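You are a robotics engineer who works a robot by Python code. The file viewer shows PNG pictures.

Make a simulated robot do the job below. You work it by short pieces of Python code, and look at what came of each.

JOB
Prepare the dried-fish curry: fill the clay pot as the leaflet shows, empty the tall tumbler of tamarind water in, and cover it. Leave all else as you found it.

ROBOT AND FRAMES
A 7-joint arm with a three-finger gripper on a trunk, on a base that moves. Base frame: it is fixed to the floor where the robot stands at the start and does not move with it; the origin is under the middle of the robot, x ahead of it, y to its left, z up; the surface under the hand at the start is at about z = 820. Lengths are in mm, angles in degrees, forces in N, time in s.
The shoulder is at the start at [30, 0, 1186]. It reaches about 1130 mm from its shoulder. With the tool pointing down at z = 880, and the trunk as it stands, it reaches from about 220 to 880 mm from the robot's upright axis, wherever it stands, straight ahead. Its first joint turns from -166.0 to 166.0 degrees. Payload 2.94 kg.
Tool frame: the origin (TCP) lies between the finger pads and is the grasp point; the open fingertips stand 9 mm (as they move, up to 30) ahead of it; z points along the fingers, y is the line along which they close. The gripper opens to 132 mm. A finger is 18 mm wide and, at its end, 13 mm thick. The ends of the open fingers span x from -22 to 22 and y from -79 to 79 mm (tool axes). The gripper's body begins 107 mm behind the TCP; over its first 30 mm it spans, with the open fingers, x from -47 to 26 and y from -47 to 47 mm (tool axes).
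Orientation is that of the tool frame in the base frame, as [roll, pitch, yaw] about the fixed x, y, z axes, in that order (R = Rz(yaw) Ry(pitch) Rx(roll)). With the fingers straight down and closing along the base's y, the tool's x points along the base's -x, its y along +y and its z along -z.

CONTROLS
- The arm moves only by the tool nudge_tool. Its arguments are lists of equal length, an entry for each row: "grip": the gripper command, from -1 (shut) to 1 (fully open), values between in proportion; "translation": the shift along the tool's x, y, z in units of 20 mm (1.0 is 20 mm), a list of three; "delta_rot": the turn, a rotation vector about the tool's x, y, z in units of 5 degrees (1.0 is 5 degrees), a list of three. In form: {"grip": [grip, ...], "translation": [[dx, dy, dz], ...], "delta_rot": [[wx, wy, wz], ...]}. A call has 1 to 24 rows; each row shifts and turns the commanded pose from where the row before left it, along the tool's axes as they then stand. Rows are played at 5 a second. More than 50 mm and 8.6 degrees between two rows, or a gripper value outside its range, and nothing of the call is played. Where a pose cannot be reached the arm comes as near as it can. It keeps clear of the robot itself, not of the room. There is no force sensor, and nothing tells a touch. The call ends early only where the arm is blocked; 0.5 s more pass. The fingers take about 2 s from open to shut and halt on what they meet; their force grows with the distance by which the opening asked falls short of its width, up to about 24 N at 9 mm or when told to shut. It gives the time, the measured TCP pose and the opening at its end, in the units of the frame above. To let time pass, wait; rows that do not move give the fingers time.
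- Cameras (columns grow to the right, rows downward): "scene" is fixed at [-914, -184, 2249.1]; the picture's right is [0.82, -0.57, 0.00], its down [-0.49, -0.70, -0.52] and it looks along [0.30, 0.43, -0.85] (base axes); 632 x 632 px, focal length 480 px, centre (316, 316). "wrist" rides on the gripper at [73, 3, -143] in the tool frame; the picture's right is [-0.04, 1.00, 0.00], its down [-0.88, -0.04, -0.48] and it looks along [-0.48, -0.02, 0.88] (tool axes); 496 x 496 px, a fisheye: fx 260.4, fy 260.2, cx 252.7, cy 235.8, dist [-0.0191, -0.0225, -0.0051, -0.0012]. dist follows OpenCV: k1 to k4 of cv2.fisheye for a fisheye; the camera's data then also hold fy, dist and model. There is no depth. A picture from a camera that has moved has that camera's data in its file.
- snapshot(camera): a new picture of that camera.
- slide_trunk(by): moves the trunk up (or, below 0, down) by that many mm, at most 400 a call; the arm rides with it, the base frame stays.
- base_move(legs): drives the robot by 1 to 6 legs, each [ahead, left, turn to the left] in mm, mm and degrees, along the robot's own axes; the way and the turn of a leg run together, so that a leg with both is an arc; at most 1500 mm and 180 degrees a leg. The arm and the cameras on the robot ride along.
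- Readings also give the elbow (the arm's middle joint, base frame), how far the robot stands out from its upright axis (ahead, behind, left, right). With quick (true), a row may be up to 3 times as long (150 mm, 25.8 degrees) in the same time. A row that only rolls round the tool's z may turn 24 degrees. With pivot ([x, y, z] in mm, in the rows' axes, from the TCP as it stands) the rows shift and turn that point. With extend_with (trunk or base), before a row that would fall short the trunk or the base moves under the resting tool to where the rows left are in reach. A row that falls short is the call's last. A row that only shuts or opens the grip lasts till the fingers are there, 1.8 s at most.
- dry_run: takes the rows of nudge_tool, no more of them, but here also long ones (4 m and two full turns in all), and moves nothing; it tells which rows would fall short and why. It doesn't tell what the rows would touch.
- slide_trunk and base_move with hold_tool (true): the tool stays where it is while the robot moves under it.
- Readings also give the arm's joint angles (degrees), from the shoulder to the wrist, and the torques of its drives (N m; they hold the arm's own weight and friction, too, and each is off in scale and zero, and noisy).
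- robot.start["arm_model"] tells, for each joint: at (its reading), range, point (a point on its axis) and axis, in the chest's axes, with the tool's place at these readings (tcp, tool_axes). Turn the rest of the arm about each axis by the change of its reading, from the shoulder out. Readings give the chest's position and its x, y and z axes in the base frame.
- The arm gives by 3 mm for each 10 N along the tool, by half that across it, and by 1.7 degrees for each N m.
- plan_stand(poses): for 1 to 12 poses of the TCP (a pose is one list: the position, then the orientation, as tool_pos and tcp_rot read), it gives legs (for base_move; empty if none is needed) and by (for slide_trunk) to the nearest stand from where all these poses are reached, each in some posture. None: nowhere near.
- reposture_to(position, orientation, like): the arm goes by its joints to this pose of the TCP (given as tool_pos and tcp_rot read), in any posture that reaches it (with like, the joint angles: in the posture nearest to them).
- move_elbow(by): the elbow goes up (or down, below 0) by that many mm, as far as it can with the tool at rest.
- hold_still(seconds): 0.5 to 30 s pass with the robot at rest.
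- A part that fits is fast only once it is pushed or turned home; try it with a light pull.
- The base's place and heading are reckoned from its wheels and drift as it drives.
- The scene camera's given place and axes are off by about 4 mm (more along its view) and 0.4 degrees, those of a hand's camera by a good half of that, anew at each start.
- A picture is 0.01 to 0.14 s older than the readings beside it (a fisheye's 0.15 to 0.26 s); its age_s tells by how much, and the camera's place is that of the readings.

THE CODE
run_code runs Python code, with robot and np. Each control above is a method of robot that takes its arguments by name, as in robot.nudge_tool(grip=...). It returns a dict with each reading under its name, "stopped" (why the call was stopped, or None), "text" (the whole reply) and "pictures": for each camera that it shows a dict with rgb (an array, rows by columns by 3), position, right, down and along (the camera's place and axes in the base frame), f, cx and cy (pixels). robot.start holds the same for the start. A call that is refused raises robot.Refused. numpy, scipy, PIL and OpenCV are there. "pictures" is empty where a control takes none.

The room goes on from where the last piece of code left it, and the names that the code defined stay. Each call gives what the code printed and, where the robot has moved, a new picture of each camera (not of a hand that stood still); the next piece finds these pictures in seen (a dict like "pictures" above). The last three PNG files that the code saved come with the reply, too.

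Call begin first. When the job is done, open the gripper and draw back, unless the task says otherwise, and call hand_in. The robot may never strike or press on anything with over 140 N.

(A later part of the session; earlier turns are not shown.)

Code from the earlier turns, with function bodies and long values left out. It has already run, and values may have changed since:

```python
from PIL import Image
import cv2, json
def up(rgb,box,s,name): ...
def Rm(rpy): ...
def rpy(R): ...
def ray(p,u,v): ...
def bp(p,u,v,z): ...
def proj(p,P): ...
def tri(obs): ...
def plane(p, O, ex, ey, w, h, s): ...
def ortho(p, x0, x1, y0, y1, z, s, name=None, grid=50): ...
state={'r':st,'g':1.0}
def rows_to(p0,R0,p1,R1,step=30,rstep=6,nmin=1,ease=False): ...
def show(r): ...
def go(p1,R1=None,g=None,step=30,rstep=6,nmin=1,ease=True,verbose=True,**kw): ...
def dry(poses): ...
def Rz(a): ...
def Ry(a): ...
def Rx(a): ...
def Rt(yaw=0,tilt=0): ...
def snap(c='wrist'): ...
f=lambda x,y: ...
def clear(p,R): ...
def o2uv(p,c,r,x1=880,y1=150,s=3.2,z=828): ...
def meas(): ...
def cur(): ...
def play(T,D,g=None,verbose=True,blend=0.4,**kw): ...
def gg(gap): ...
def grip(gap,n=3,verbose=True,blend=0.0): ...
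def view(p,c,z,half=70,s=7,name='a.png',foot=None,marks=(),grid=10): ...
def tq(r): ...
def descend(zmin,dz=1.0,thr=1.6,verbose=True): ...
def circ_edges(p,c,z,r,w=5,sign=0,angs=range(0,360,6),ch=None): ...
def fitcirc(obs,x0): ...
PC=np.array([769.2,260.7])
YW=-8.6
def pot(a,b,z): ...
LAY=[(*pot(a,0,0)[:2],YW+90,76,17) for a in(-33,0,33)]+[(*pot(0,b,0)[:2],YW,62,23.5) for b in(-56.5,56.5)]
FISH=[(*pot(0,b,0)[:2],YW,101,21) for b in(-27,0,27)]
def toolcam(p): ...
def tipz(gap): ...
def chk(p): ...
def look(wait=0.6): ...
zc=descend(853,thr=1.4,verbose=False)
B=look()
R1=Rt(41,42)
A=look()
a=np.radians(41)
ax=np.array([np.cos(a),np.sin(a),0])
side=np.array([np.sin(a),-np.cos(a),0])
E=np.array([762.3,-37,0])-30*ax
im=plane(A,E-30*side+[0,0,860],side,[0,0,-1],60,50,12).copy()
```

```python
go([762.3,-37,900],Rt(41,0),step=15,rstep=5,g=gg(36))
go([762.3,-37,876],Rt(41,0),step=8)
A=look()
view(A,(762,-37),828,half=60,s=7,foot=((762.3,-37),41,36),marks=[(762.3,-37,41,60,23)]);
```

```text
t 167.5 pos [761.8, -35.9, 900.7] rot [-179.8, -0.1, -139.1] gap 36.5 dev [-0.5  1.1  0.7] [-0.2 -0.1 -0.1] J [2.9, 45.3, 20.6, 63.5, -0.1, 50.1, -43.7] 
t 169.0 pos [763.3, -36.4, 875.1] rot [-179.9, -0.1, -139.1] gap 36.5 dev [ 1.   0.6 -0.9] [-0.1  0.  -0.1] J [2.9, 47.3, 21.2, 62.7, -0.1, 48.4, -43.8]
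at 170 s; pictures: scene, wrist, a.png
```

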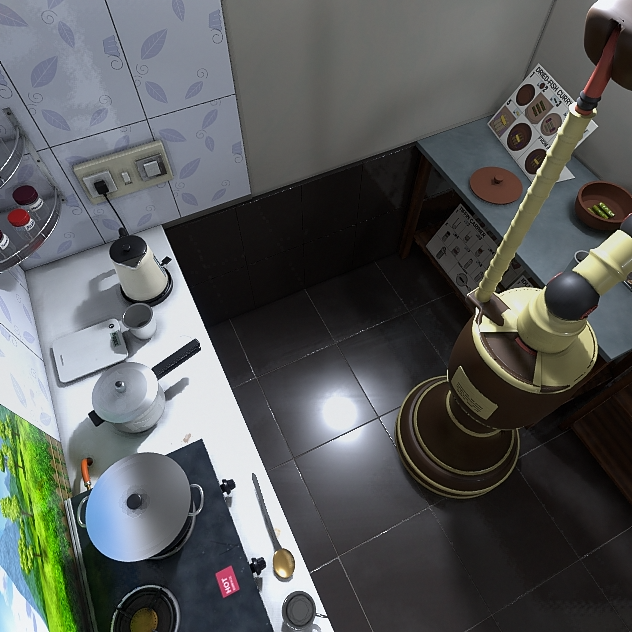

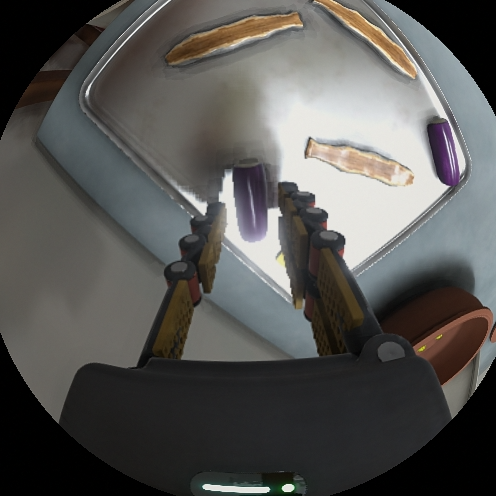

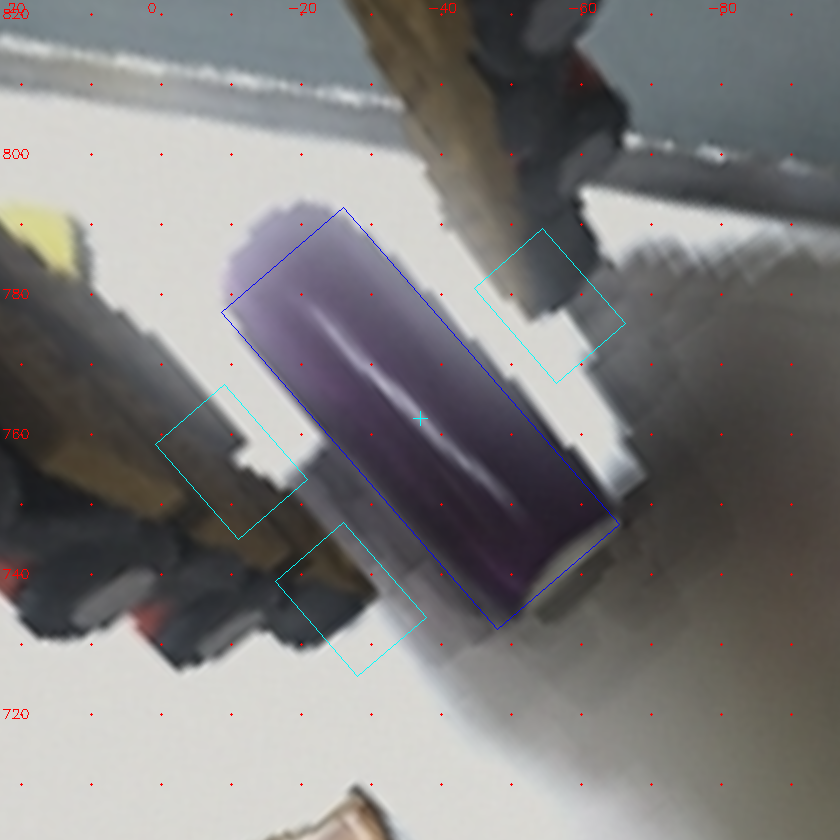

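```python
go([762.5,-37.2,859],Rt(41,0),step=5)
zc=descend(852,thr=1.4,verbose=False)
zc=zc or 854.5
go([762.5,-37.2,zc+1.5],Rt(41,0),blend=0)
r=grip(17.5,5); zg=r['tool_pos'][2]
go([762.5,-37.2,866],Rt(41,0),step=3)
go([762.5,-37.2,880],Rt(41,0),step=8)
A=look(1.0); show(state['r'])
view(A,(762,-37),828+880-zg,half=60,s=7,foot=((762.3,-37),41,23),marks=[(762.3,-37,41,60,23)]);
```

```text
t 171.1 pos [763.6, -37.9, 858.6] rot [-179.9, -0.1, -139.1] gap 36.5 dev [ 1.1 -0.7 -0.4] [-0.1  0.  -0.1] J [3.0, 48.7, 21.5, 62.0, -0.1, 47.5, -43.8] 
contact at 853.8
t 174.9 pos [762.0, -36.6, 855.3] rot [-179.9, -0.1, -139.1] gap 36.5 dev [-0.5  0.6  0. ] [-0.1  0.  -0.1] J [2.9, 48.8, 21.7, 62.1, -0.1, 47.0, -43.8] 
t 176.7 pos [762.1, -36.5, 855.9] rot [179.9, 0.2, -139.0] gap 25.2 dev [-0.4  0.7  0.6] [ 0.2 -0.1  0. ] J [3.0, 48.7, 21.8, 62.2, 0.4, 46.8, -44.2] 
t 178.3 pos [762.2, -37.1, 866.4] rot [179.9, 0.2, -139.0] gap 25.2 dev [-0.3  0.1  0.4] [ 0.2 -0.1  0. ] J [3.1, 47.8, 21.5, 62.5, 0.4, 47.6, -44.3] 
t 179.1 pos [762.1, -37.5, 880.7] rot [179.9, 0.2, -139.0] gap 25.2 dev [-0.4 -0.3  0.7] [ 0.2 -0.1  0. ] J [3.1, 46.8, 21.2, 62.9, 0.4, 48.5, -44.2] 
t 180.1 pos [762.1, -37.7, 880.9] rot [179.9, 0.2, -139.0] gap 25.2 J [3.1, 46.8, 21.2, 62.9, 0.4, 48.5, -44.2] stopped None
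at 180 s; pictures: scene, wrist, a.png
```

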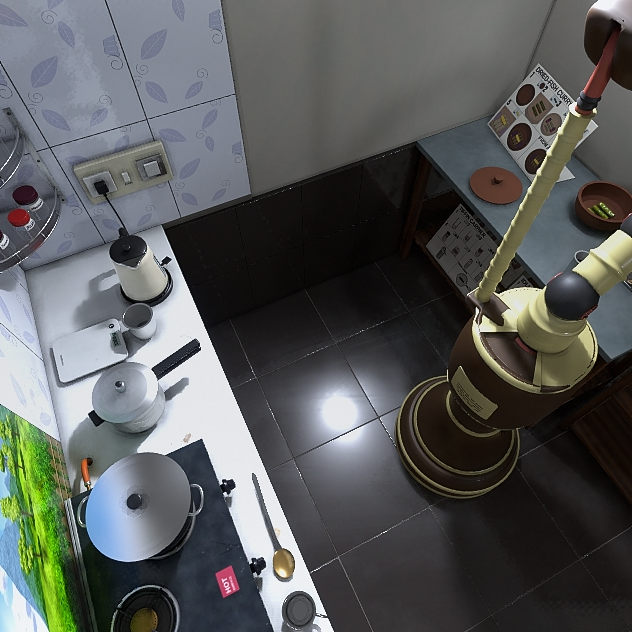

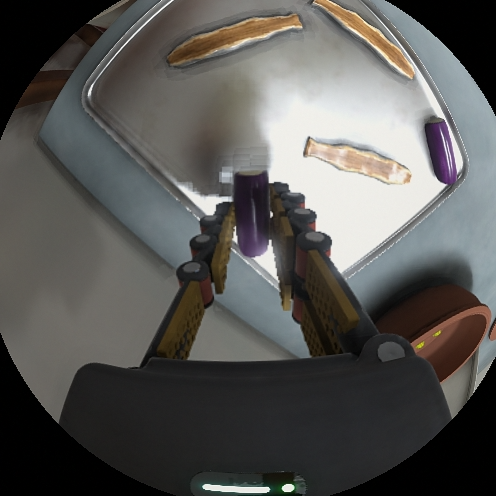

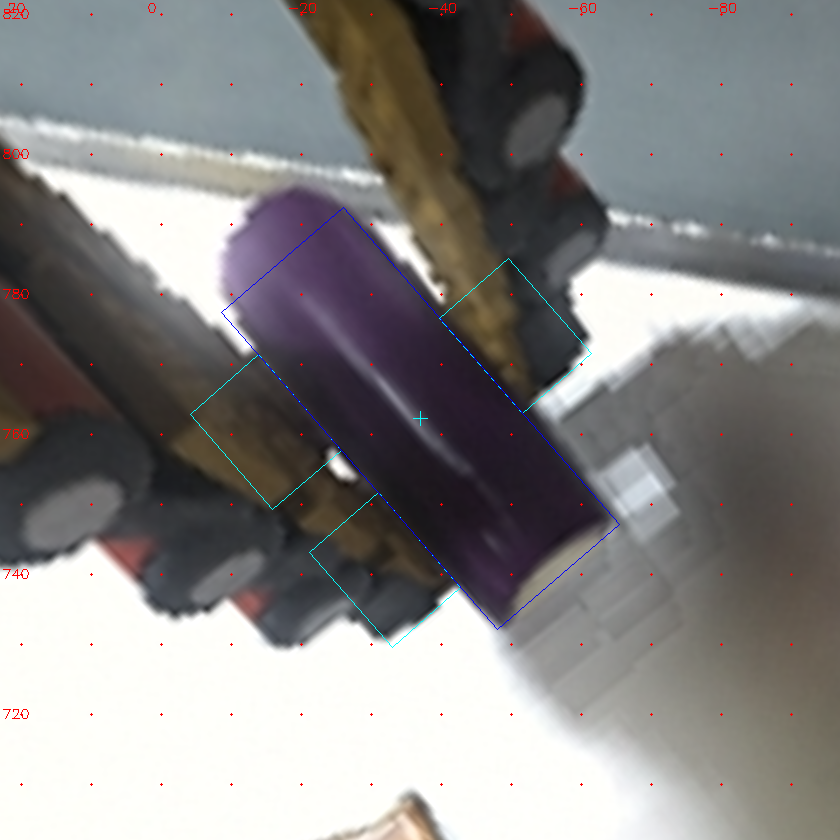

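```python
go([762,-20,955],Rt(30),step=20)
go(pot(0,-56,955),Rt(YW),step=20)
go(pot(0,-56,885),Rt(YW),step=12)
go(pot(0,-56,873),Rt(YW),step=3)
A=look(); show(state['r'])
view(A,PC,828+873-zg,half=100,s=5,marks=LAY);
```

```text
t 181.6 pos [760.3, -20.7, 956.6] rot [180.0, -0.2, -149.8] gap 25.2 dev [-1.7 -0.7  1.6] [-0.1  0.2  0.2] J [1.6, 40.9, 19.4, 64.5, 0.0, 54.9, -31.8] 
t 184.8 pos [761.1, 205.7, 955.2] rot [-179.9, -0.1, 171.2] gap 25.1 dev [0.3 0.4 0.2] [-0.1  0.1 -0.2] J [-15.7, 45.6, 17.1, 58.8, 0.0, 58.1, 24.4] 
t 187.0 pos [761.3, 205.3, 884.5] rot [180.0, -0.1, 171.2] gap 25.1 dev [ 0.5 -0.  -0.5] [ 0.   0.1 -0.2] J [-15.6, 50.2, 18.9, 57.4, 0.0, 53.1, 24.3] 
t 188.5 pos [763.2, 206.3, 871.9] rot [180.0, -0.1, 171.2] gap 25.1 dev [ 2.4  1.  -1.1] [ 0.   0.1 -0.2] J [-15.7, 51.1, 19.1, 57.0, 0.0, 52.4, 24.3] 
t 189.1 pos [763.0, 206.3, 872.1] rot [180.0, -0.1, 171.2] gap 25.1 J [-15.7, 51.1, 19.1, 57.0, 0.0, 52.3, 24.3] stopped None
at 189 s; pictures: scene, wrist, a.png
```

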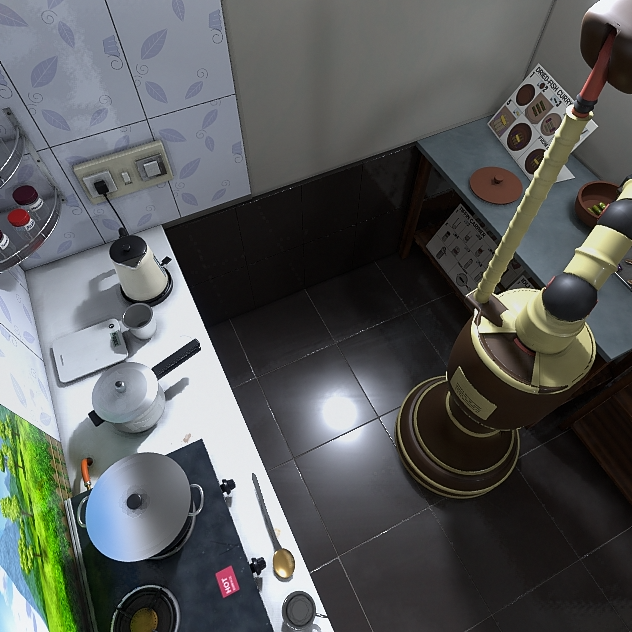

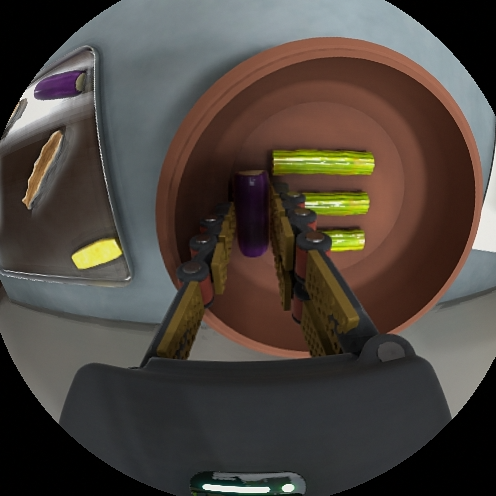

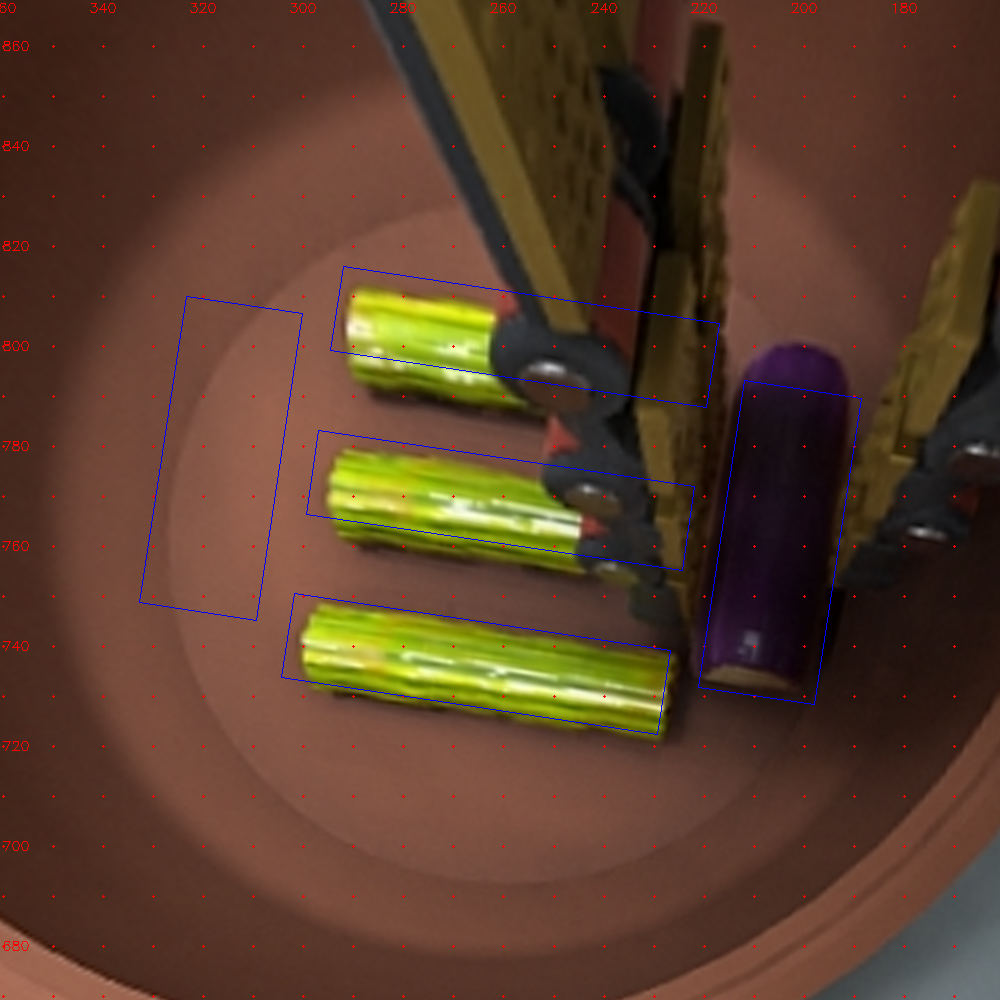

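```python
go(pot(-1,-56,872.5),Rt(YW),blend=0)
grip(22.5,3); grip(29.5,4)
go(pot(-1,-54,895),Rt(YW),step=6,blend=0)
go(pot(20,0,965),Rt(YW),step=20,g=gg(70))
B=look()
view(B,PC,831,half=100,s=5,marks=LAY);
```

```text
t 189.7 pos [759.7, 205.4, 871.8] rot [180.0, -0.1, 171.2] gap 25.1 dev [-0.1 -0.1 -0.7] [ 0.   0.1 -0.2] J [-15.7, 50.8, 19.4, 57.4, 0.0, 52.0, 24.3] 
t 190.6 pos [760.1, 205.2, 871.3] rot [-179.9, -0.1, 171.2] gap 25.2 dev [ 0.3 -0.3 -1.2] [-0.1  0.1 -0.2] J [-15.8, 50.9, 19.4, 57.4, 0.0, 52.1, 24.5] 
t 192.0 pos [758.9, 205.4, 872.2] rot [179.6, 0.1, 171.2] gap 29.7 dev [-0.9 -0.1 -0.3] [ 0.4 -0.2 -0.2] J [-15.6, 50.6, 19.6, 57.6, 0.3, 51.6, 24.1] 
t 193.8 pos [760.8, 208.2, 894.1] rot [179.6, 0.1, 171.2] gap 29.7 dev [ 0.7  0.7 -0.9] [ 0.4 -0.2 -0.2] J [-15.8, 49.0, 19.0, 58.1, 0.3, 53.3, 24.2] 
t 196.1 pos [788.3, 258.1, 964.7] rot [179.7, 0.1, 171.2] gap 69.6 dev [-0.7  0.4 -0.3] [ 0.3 -0.1 -0.2] J [-18.7, 53.2, 12.4, 49.3, 0.2, 64.5, 27.2]
at 197 s; pictures: scene, wrist, a.png
```

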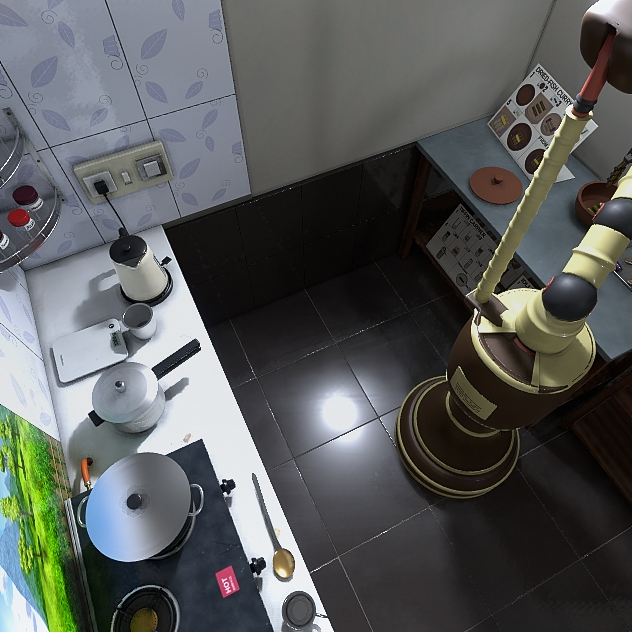

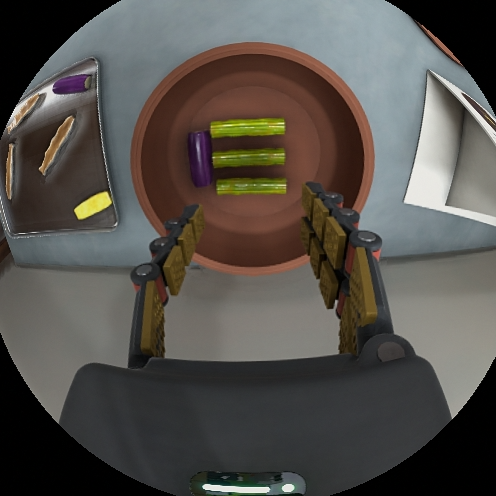

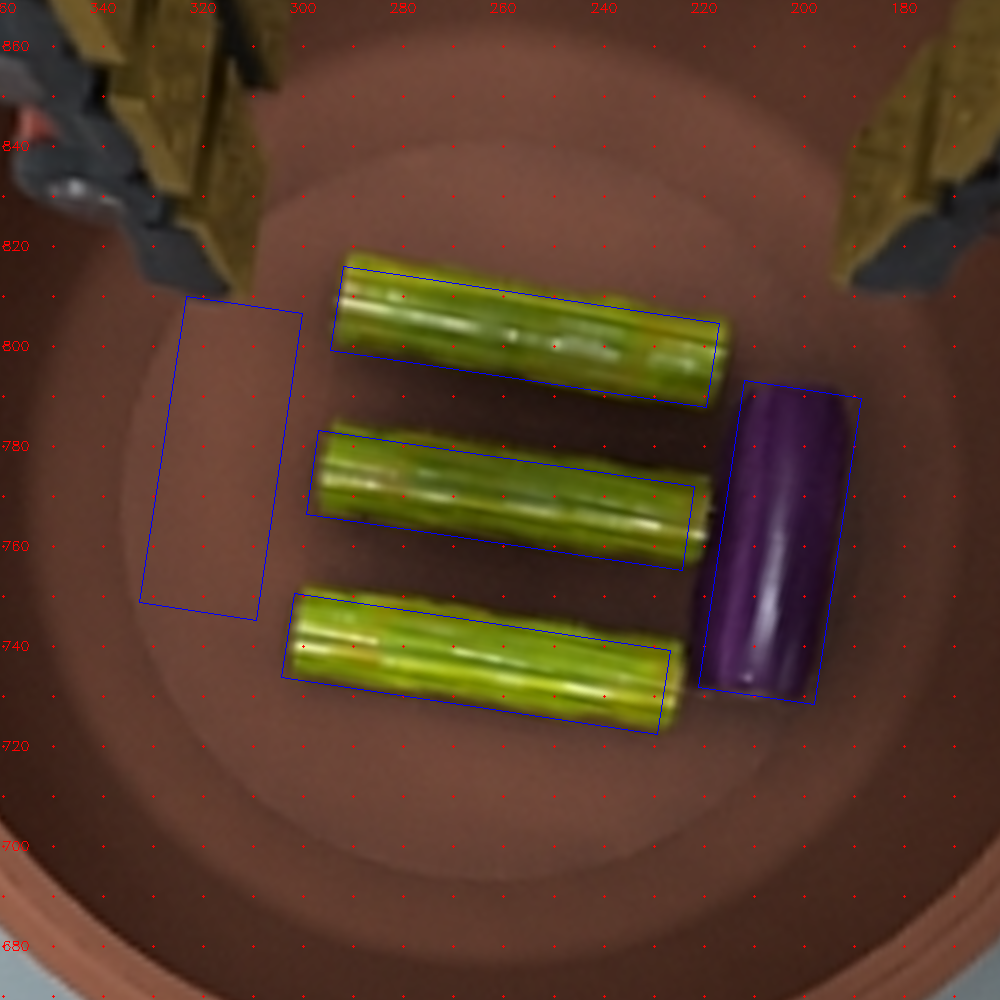

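```python
go([680,120,975],Rt(-60),step=25)
go([612,65,960],Rt(-112),step=25,g=gg(60))
go([610,65,890],Rt(-112),step=15)
A=look()
view(A,(610,65),826,half=60,s=7,foot=((610,65),-112,30),marks=[(610,65,68,60,25)]);
view(A,(610,65),832,half=60,s=7,foot=((610,65),-112,30),marks=[(610,65,68,60,25)],name='b.png');
```

```text
t 199.4 pos [680.6, 118.0, 974.0] rot [180.0, 0.1, 120.2] gap 69.6 dev [ 0.6 -2.  -1. ] [-0.1 -0.1  0.2] J [-10.2, 28.7, 24.6, 77.1, 0.0, 49.1, 70.1] 
t 201.9 pos [611.2, 64.6, 960.7] rot [-180.0, 0.3, 68.4] gap 59.7 dev [-0.8 -0.4  0.7] [-0.3  0.1  0.4] J [-6.3, 19.6, 29.7, 88.7, -0.3, 41.7, 118.1] 
t 203.8 pos [610.8, 64.6, 891.0] rot [179.9, -0.1, 67.9] gap 59.7 dev [ 0.8 -0.4  1. ] [ 0.1 -0.1 -0.1] J [-6.2, 24.7, 32.7, 87.2, 0.2, 34.9, 118.1]
at 204 s; pictures: scene, wrist, a.png, b.png
```

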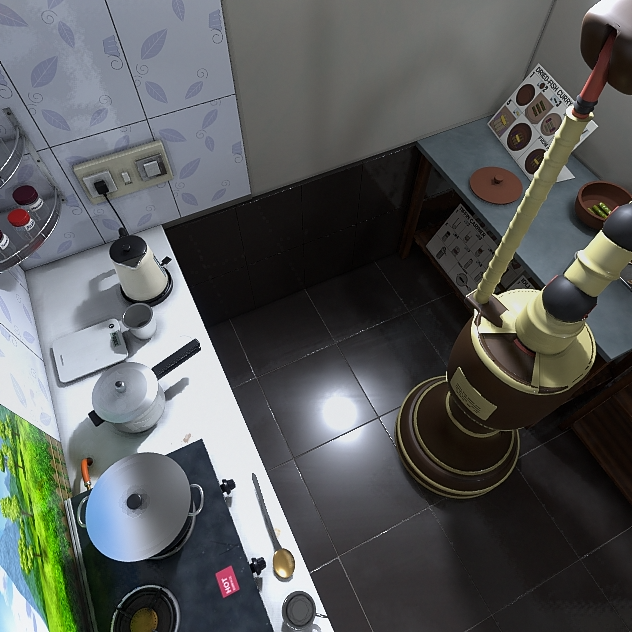

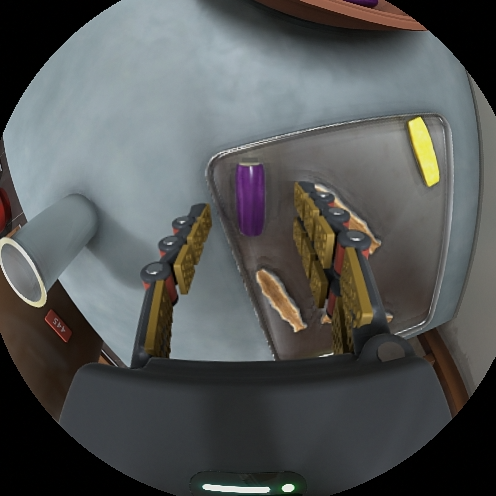

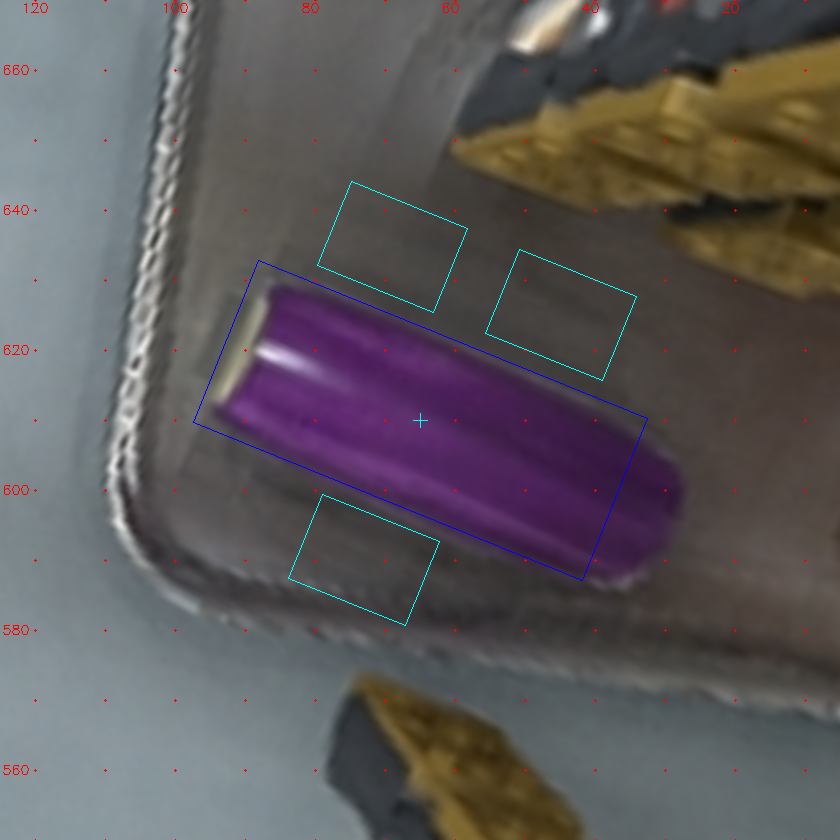

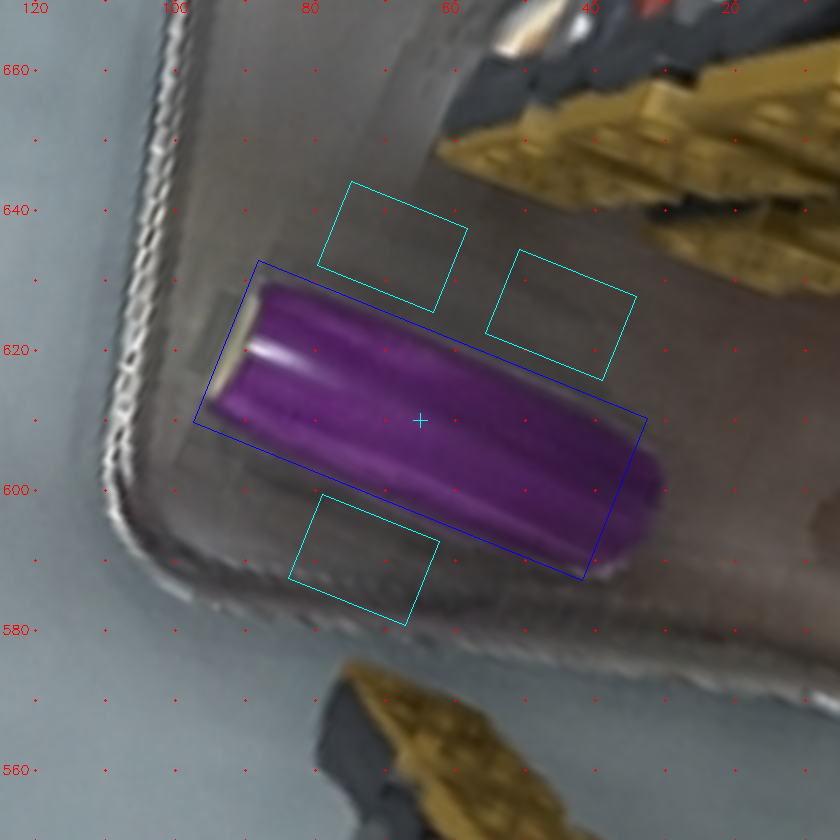

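```python
n=np.array([0.927,-0.375]); c=np.array([609.3,64.3])
q=c+2.5*n
go([*q,872],Rt(-112),step=8,g=gg(32),nmin=3)
go([*q,864],Rt(-112),step=4)
zc=descend(859.5,thr=1.4)
if zc: go([*q,zc+0.7],Rt(-112),blend=0)
q2=c+8*n
go([*q2,cur()[0][2]],Rt(-112),step=1.5,blend=0)
A=look()
view(A,(612,63),828,half=60,s=7,foot=(q2,-112,32),marks=[(*(c+4.5*n),68,60,25)]);
```

```text
t 205.7 pos [612.4, 63.4, 872.0] rot [179.9, -0.1, 67.9] gap 31.6 dev [0.8 0.  0. ] [ 0.1 -0.1 -0.1] J [-6.1, 26.5, 33.3, 86.3, 0.1, 33.5, 118.0] 
t 207.0 pos [611.0, 63.4, 864.3] rot [179.9, -0.1, 67.9] gap 31.6 dev [-0.6  0.   0.3] [ 0.1 -0.1 -0.1] J [-6.1, 27.2, 33.6, 86.0, 0.1, 32.8, 118.1] 
863.1 [611.6, 63.4, 863.4] [179.9, -0.1, 67.9] [-3.702e+01 -1.977e+01 -8.430e+00  1.000e-02  2.000e-02] 0
862.1 [612.3, 64.2, 862.2] [179.9, -0.1, 67.9] [-37.32 -19.53  -7.86   0.05   0.14] -0.1
861.1 [611.2, 63.1, 861.4] [179.9, -0.1, 67.9] [-37.24 -18.76  -8.68   0.05   0.05] 0.8
860.1 [611.1, 63.2, 859.6] [179.9, -0.1, 67.9] [-36.89 -19.31  -8.32   0.08   0.09] 0.6
859.5 [611.0, 63.2, 859.7] [179.9, -0.1, 67.9] [-37.22 -19.16  -8.51  -0.13   0.08] 0.1
t 211.9 pos [617.1, 62.1, 859.7] rot [179.9, -0.1, 67.9] gap 31.6 dev [0.4 0.8 0.2] [ 0.1 -0.1 -0.1] J [-5.9, 28.2, 33.4, 85.0, 0.1, 32.9, 117.8]
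at 213 s; pictures: scene, wrist, a.png
```

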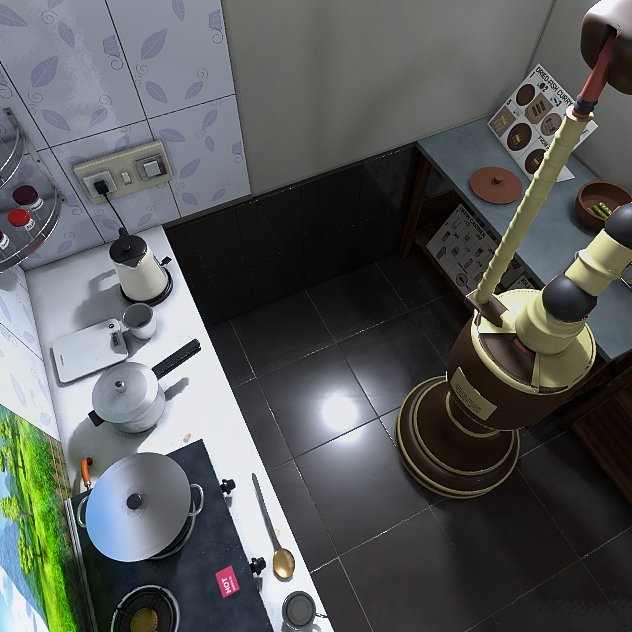

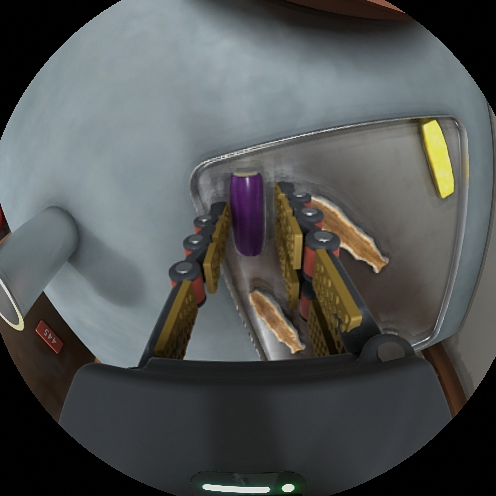

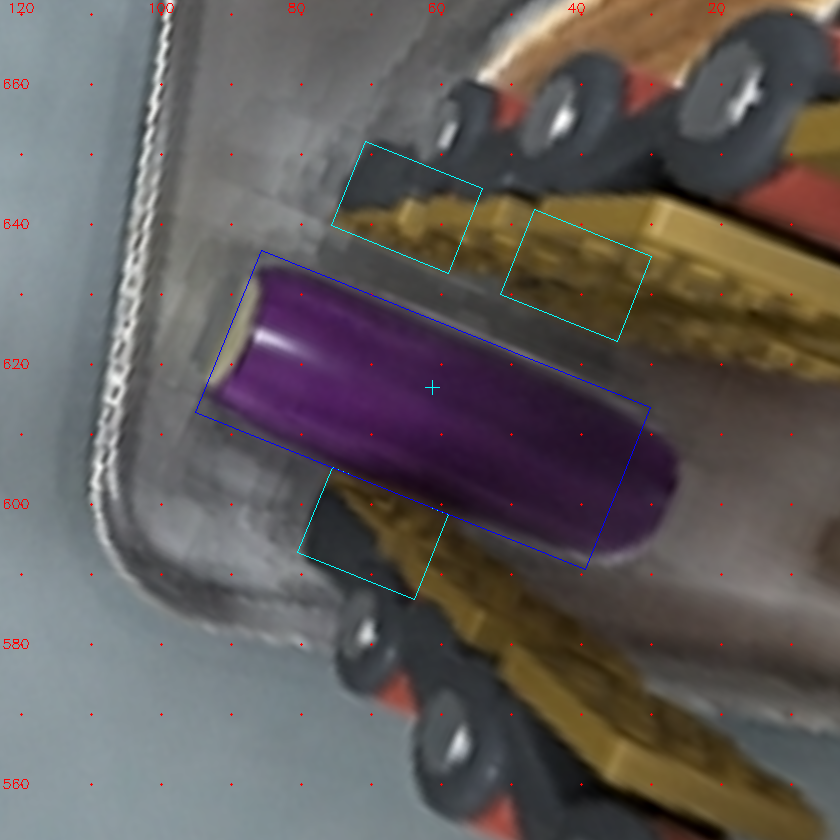

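```python
zc=descend(852,thr=1.4,verbose=False)
zc=zc or 854
go([*q2,zc+1.5],Rt(-112),blend=0)
r=grip(17.5,5); zg=r['tool_pos'][2]
go([*q2,866],Rt(-112),step=3)
r=go([*q2,880],Rt(-112),step=8)
if r['finger_gap']>22:
    go([630,65,955],Rt(-105),step=20)
    go(pot(0,56,955),Rt(YW),step=20)
    go(pot(-0.5,55.5,886),Rt(YW),step=12)
    go(pot(-0.5,55.5,873.5),Rt(YW),step=3)
A=look(); show(state['r'])
view(A,PC,828+873-zg,half=100,s=5,marks=LAY);
```

```text
contact at 853.7
t 216.3 pos [617.5, 61.6, 854.6] rot [179.9, -0.1, 67.9] gap 31.6 dev [ 0.8  0.3 -0.6] [ 0.1 -0.1 -0.1] J [-5.9, 28.7, 33.6, 84.8, 0.1, 32.6, 117.9] 
t 218.0 pos [616.9, 61.7, 855.9] rot [180.0, 0.0, 67.9] gap 24.6 dev [0.2 0.4 0.7] [-0.  -0.  -0.1] J [-5.9, 28.7, 33.5, 84.8, -0.1, 32.8, 118.1] 
t 219.5 pos [618.2, 62.4, 865.4] rot [180.0, 0.0, 67.9] gap 24.6 dev [ 1.5  1.1 -0.6] [-0.  -0.  -0.1] J [-5.9, 27.8, 33.2, 85.1, -0.1, 33.6, 118.1] 
t 220.3 pos [615.7, 60.6, 879.3] rot [180.0, 0.0, 67.9] gap 24.6 dev [-1.  -0.7 -0.7] [-0.  -0.  -0.1] J [-5.8, 26.3, 32.8, 85.9, -0.1, 34.7, 118.0] 
t 221.9 pos [628.9, 64.7, 954.8] rot [179.9, 0.2, 75.3] gap 24.6 dev [-1.1 -0.3 -0.2] [-0.2 -0.   0.3] J [-6.1, 22.2, 29.1, 85.7, -0.1, 42.6, 110.9] 
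t 226.3 pos [778.4, 316.4, 955.7] rot [179.9, -0.2, 171.3] gap 24.6 dev [0.8 0.3 0.7] [ 0.1  0.2 -0.1] J [-22.8, 56.0, 11.8, 45.9, 0.2, 65.9, 31.4] 
t 228.5 pos [778.3, 315.0, 887.6] rot [179.9, -0.1, 171.2] gap 24.6 dev [ 1.3 -0.7  1.6] [ 0.1  0.1 -0.2] J [-22.7, 60.2, 13.4, 44.8, 0.2, 61.1, 31.4] 
t 231.1 pos [776.1, 316.0, 874.5] rot [179.9, -0.1, 171.2] gap 24.6 dev [-0.9  0.3  1. ] [ 0.1  0.1 -0.2] J [-22.8, 60.9, 13.8, 44.7, 0.2, 60.2, 31.5] 
t 231.7 pos [776.4, 315.1, 873.7] rot [179.9, -0.1, 171.2] gap 24.6 J [-22.8, 61.0, 13.7, 44.6, 0.2, 60.3, 31.4] stopped None
at 232 s; pictures: scene, wrist, a.png
```

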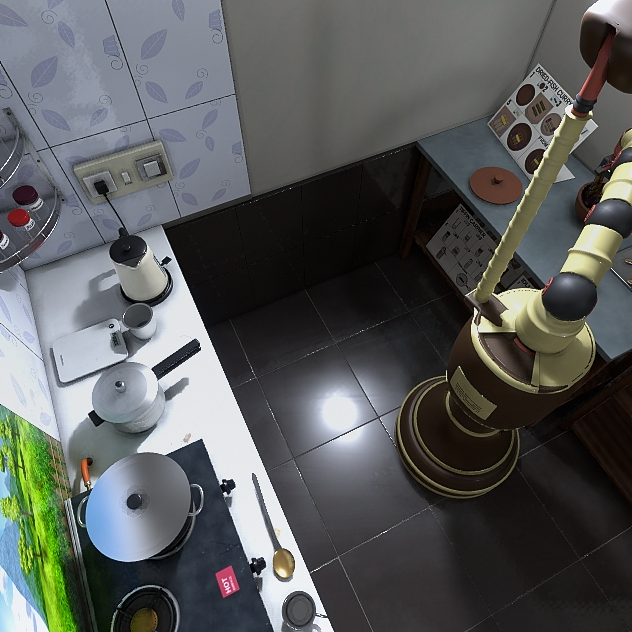

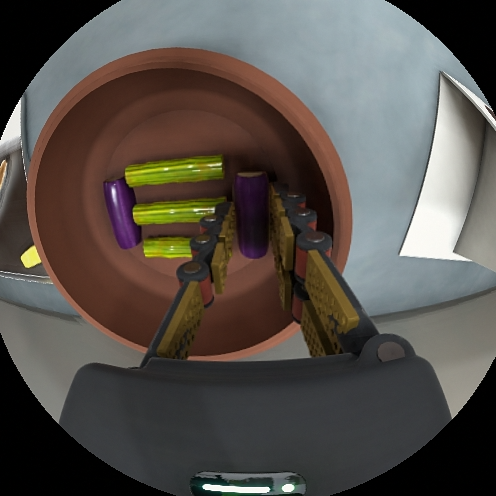

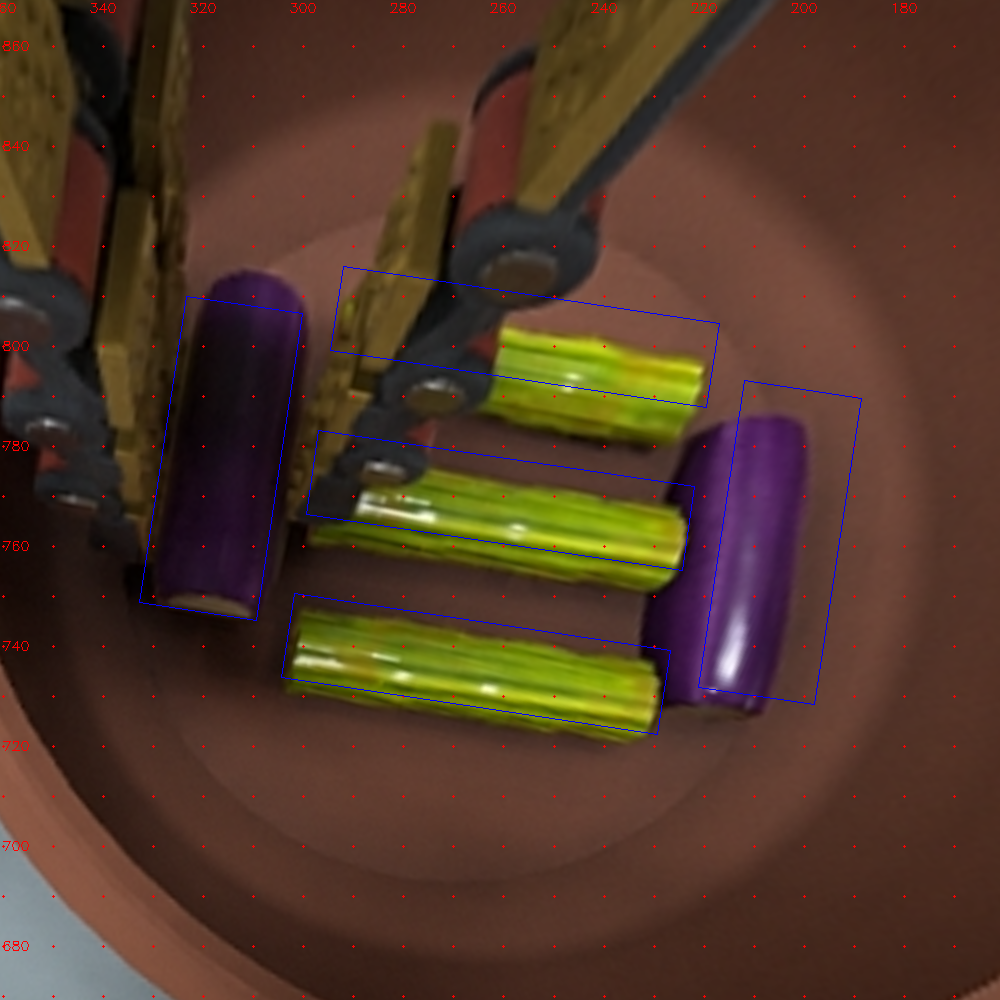

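```python
grip(22,3); grip(29,4)
go(pot(-0.5,54,895),Rt(YW),step=6,blend=0)
go(pot(20,0,965),Rt(YW),step=20,g=gg(70))
B=look()
view(B,PC,831,half=100,s=5,marks=LAY);
go([700,60,965],Rt(-45),step=25,g=gg(50))
go([680,10,900],Rt(-62),step=20)
A=look()
view(A,(680,10),830,half=70,s=6,foot=((680,10),-62,34),marks=[(680,10,-62,101,21)],name='b.png');
```

```text
t 232.4 pos [775.9, 315.2, 873.4] rot [-179.9, -0.2, 171.8] gap 25.2 dev [-0.7 -0.6 -0.5] [-0.1  0.2  0.5] J [-22.8, 61.0, 13.7, 44.6, 0.2, 60.3, 31.0] 
t 234.2 pos [776.3, 314.7, 874.1] rot [-179.9, -0.2, 171.8] gap 28.4 dev [-0.3 -1.1  0.2] [-0.1  0.2  0.5] J [-22.8, 61.1, 13.6, 44.5, 0.1, 60.6, 31.0] 
t 235.6 pos [776.9, 314.5, 894.8] rot [-179.9, -0.2, 171.8] gap 28.4 dev [ 0.1  0.3 -0.2] [-0.1  0.2  0.4] J [-22.7, 59.5, 13.4, 45.2, 0.1, 61.7, 30.9] 
t 237.4 pos [788.9, 257.4, 965.5] rot [-179.9, 0.0, 171.8] gap 70.7 dev [-0.1 -0.3  0.5] [-0.1  0.   0.4] J [-18.7, 53.0, 13.0, 48.6, -0.1, 64.9, 27.0] 
t 240.8 pos [700.7, 59.5, 966.4] rot [179.9, 0.2, 135.3] gap 50.5 dev [ 0.7 -0.5  1.4] [-0.1 -0.2  0.3] J [-5.0, 30.5, 25.1, 74.4, 0.1, 49.4, 49.8] 
t 243.2 pos [678.9, 10.0, 898.6] rot [180.0, 0.2, 118.2] gap 50.5 dev [-1.1 -0.  -1.4] [-0.2 -0.1  0.2] J [-0.9, 32.0, 28.9, 76.8, -0.2, 41.8, 62.8]
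at 244 s; pictures: scene, wrist, a.png, b.png
```

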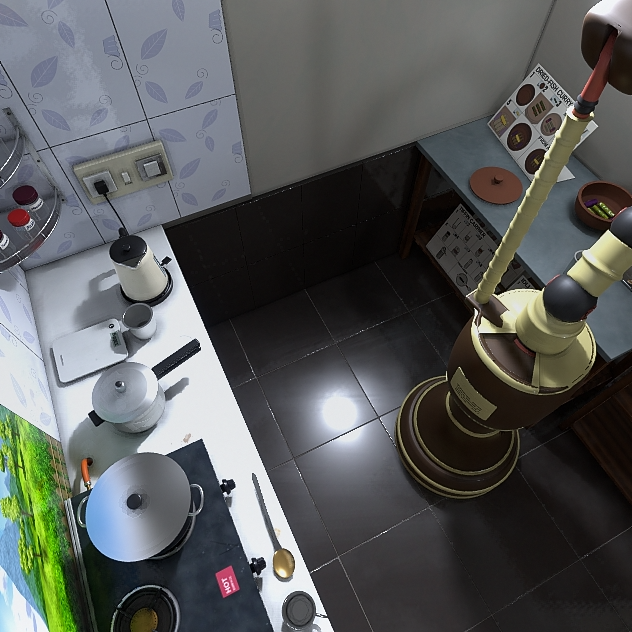

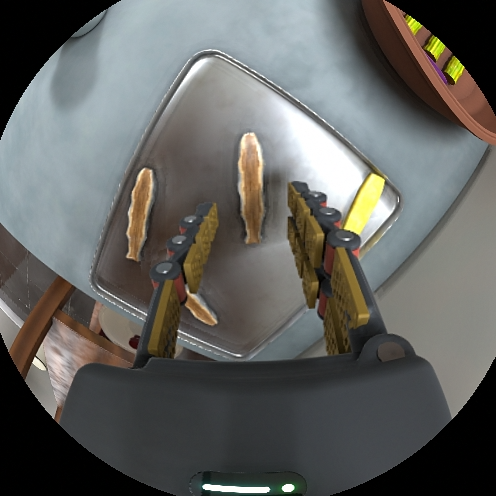

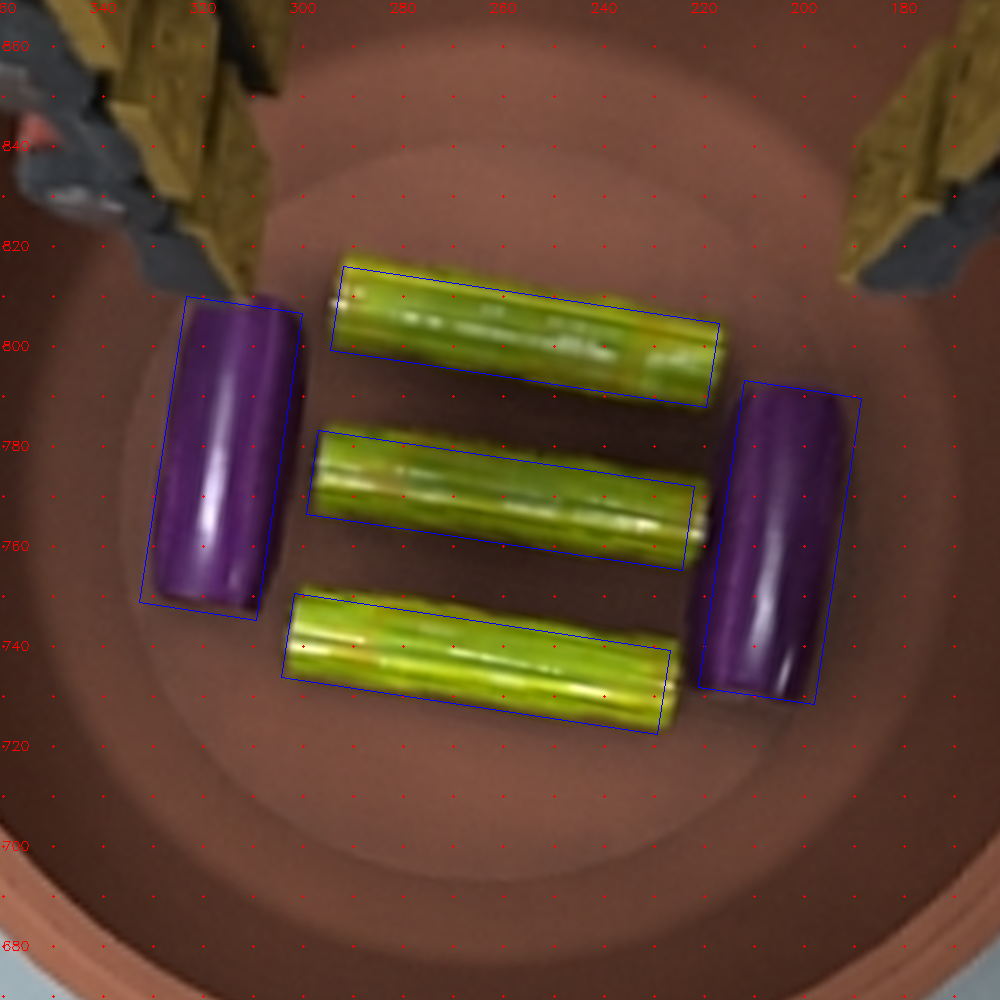

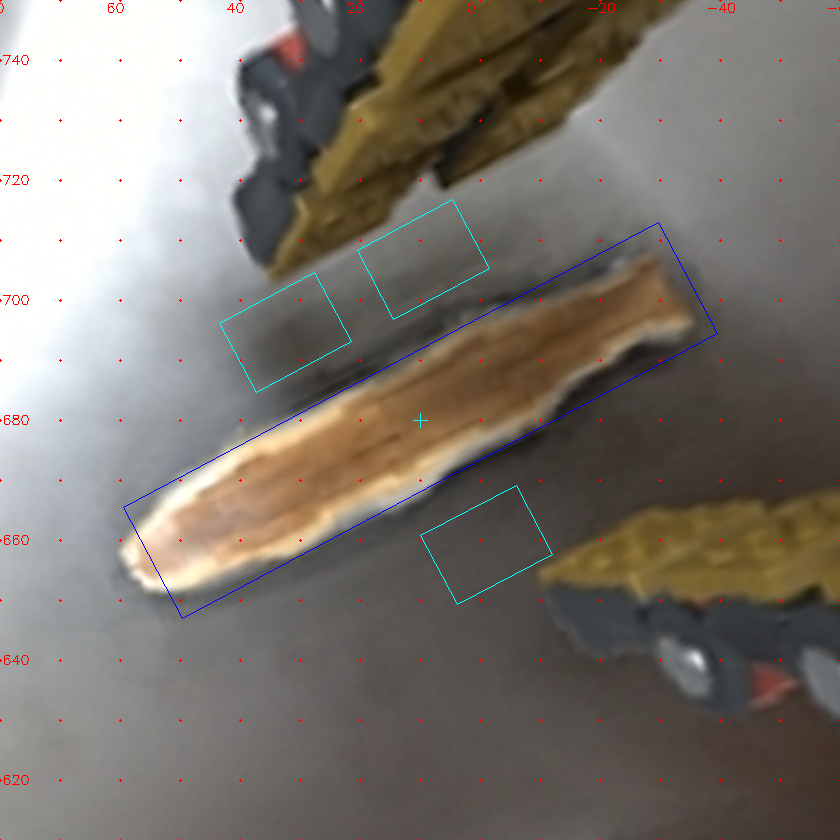

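```python
def pick_side(c,yaw,gopen=32,gclose=13,up_=0.8):
    go([*c,872],Rt(yaw),step=8,g=gg(gopen),nmin=3,verbose=False)
    go([*c,858],Rt(yaw),step=4,verbose=False)
    zc=descend(851.5,thr=1.4,verbose=False) or 853.7
    go([*c,zc+up_],Rt(yaw),blend=0,verbose=False)
    r=grip(gclose,5); zg=r['tool_pos'][2]
    go([*c,864],Rt(yaw),step=3,verbose=False)
    r=go([*c,880],Rt(yaw),step=8)
    return zg,zc
c=(678.7,12.2)
zg,zc=pick_side(c,-62.5)
A=look(1.0); show(state['r'])
view(A,c,830+880-zg,half=70,s=6,foot=(c,-62.5,20),marks=[(*c,-62.5,101,21)]);
```

```text
contact at 853.1
t 251.4 pos [678.7, 11.2, 853.2] rot [179.8, -0.3, 117.4] gap 20.3 dev [ 0.  -1.  -0.7] [ 0.4 -0.  -0.1] J [-0.8, 35.6, 30.3, 75.3, 0.6, 38.2, 62.9] 
t 254.3 pos [677.9, 10.6, 880.4] rot [-179.9, 0.2, 117.5] gap 20.3 dev [-0.8 -1.6  0.4] [-0.2 -0.  -0. ] J [-1.0, 33.4, 29.6, 76.3, -0.1, 40.5, 63.6] 
t 255.3 pos [678.1, 10.8, 880.1] rot [-179.9, 0.2, 117.5] gap 20.3 J [-1.0, 33.5, 29.6, 76.2, -0.1, 40.5, 63.6] stopped None
at 255 s; pictures: scene, wrist, a.png
```

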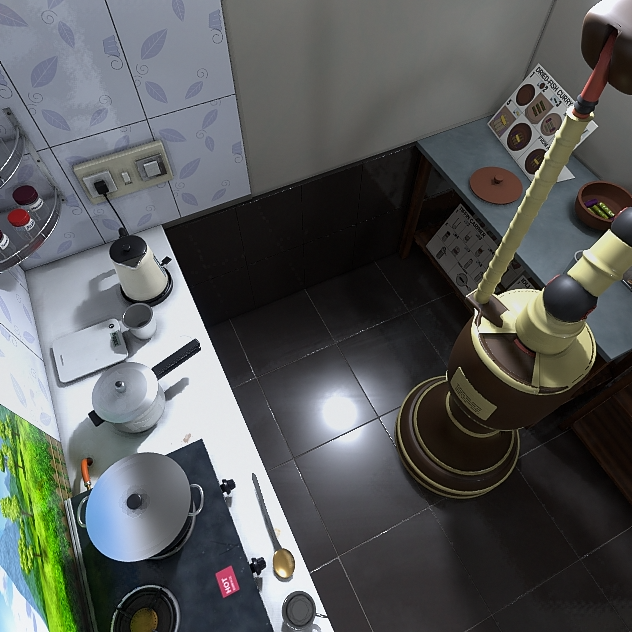

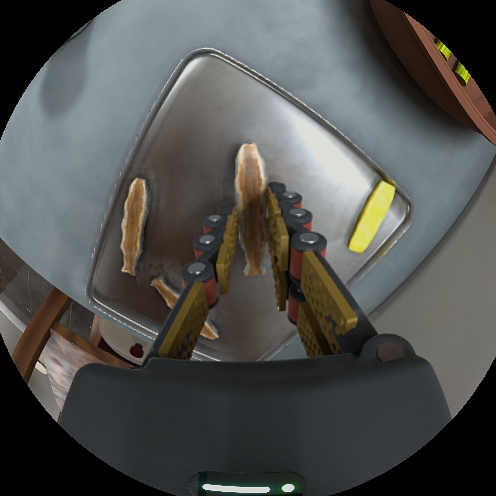

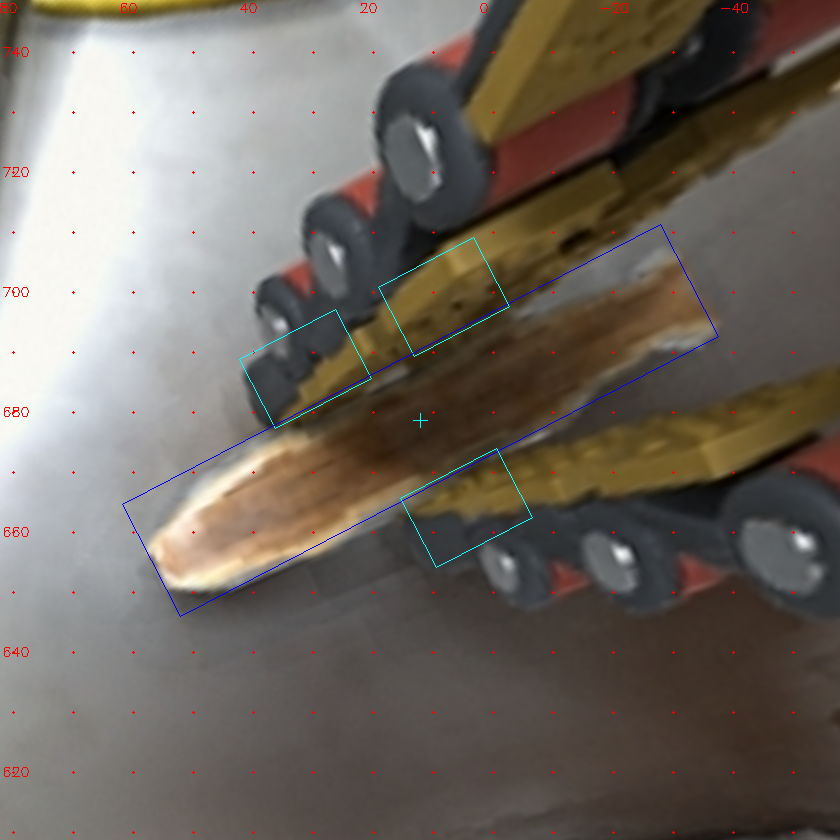

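```python
go([690,30,950],Rt(-55),step=20)
go(pot(0,26.3,950),Rt(YW),step=20)
go(pot(0,26.3,890),Rt(YW),step=12)
go(pot(0,26.3,878),Rt(YW),step=3)
zc=descend(870,thr=1.3)
A=look(); show(state['r'])
view(A,PC,849,half=100,s=5,marks=LAY+FISH);
```

```text
t 257.0 pos [690.7, 30.3, 950.1] rot [-179.9, 0.0, 125.0] gap 20.3 dev [0.7 0.3 0.1] [-0.1  0.1 -0. ] J [-2.5, 30.0, 26.5, 75.9, 0.0, 47.4, 57.5] 
t 260.7 pos [773.4, 287.2, 950.5] rot [179.6, 0.2, 171.2] gap 20.3 dev [0.3 0.5 0.5] [ 0.4 -0.3 -0.2] J [-20.9, 52.2, 14.7, 49.9, 0.3, 62.4, 29.7] 
t 262.8 pos [772.4, 285.3, 891.1] rot [179.9, 0.0, 171.2] gap 20.3 dev [-0.7 -1.4  1.1] [ 0.1 -0.  -0.2] J [-21.0, 56.1, 16.0, 48.7, 0.2, 58.7, 29.7] 
t 264.8 pos [774.4, 287.6, 878.3] rot [179.9, 0.0, 171.2] gap 20.3 dev [1.3 0.9 0.3] [ 0.1 -0.  -0.2] J [-20.9, 57.2, 16.1, 48.1, 0.2, 58.0, 29.7] 
877.1 [773.8, 287.1, 876.9] [-180.0, 0.0, 171.2] [-5.102e+01 -2.293e+01 -1.200e+01  9.000e-02 -4.000e-02] 0
876.1 [773.3, 286.3, 874.8] [179.9, 0.0, 171.2] [-5.154e+01 -2.324e+01 -1.200e+01  3.000e-02  6.000e-02] -0.8
875.1 [773.7, 285.9, 874.8] [179.9, 0.0, 171.2] [-51.73 -23.09 -11.67  -0.07   0.13] -0.5
874.1 [773.0, 286.2, 873.4] [-180.0, 0.0, 171.2] [-5.202e+01 -2.291e+01 -1.217e+01  1.200e-01  4.000e-02] -0.2
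873.1 [773.0, 286.0, 873.4] [179.9, 0.0, 171.2] [-5.088e+01 -2.335e+01 -1.248e+01 -3.000e-02  2.600e-01] 0.6
872.1 [773.6, 286.0, 870.5] [179.9, 0.0, 171.2] [-5.143e+01 -2.354e+01 -1.225e+01 -4.000e-02  2.000e-02] -0.2
871.1 [773.2, 286.5, 870.1] [179.9, 0.0, 171.2] [-51.16 -22.4  -11.74   0.     0.27] 1.2
870.1 [773.5, 287.7, 869.4] [-180.0, 0.0, 171.2] [-5.193e+01 -2.300e+01 -1.182e+01  5.000e-02  8.000e-02] -0.1
870 [773.5, 287.6, 869.4] [179.9, 0.0, 171.2] [-49.18 -22.14 -11.46  -0.19   0.11] 3.5
contact at 869.4
t 270.3 pos [773.7, 287.4, 869.3] rot [179.9, 0.0, 171.1] gap 20.3 J [-20.9, 58.0, 16.1, 47.7, 0.3, 57.7, 29.7] stopped None
at 270 s; pictures: scene, wrist, a.png
```

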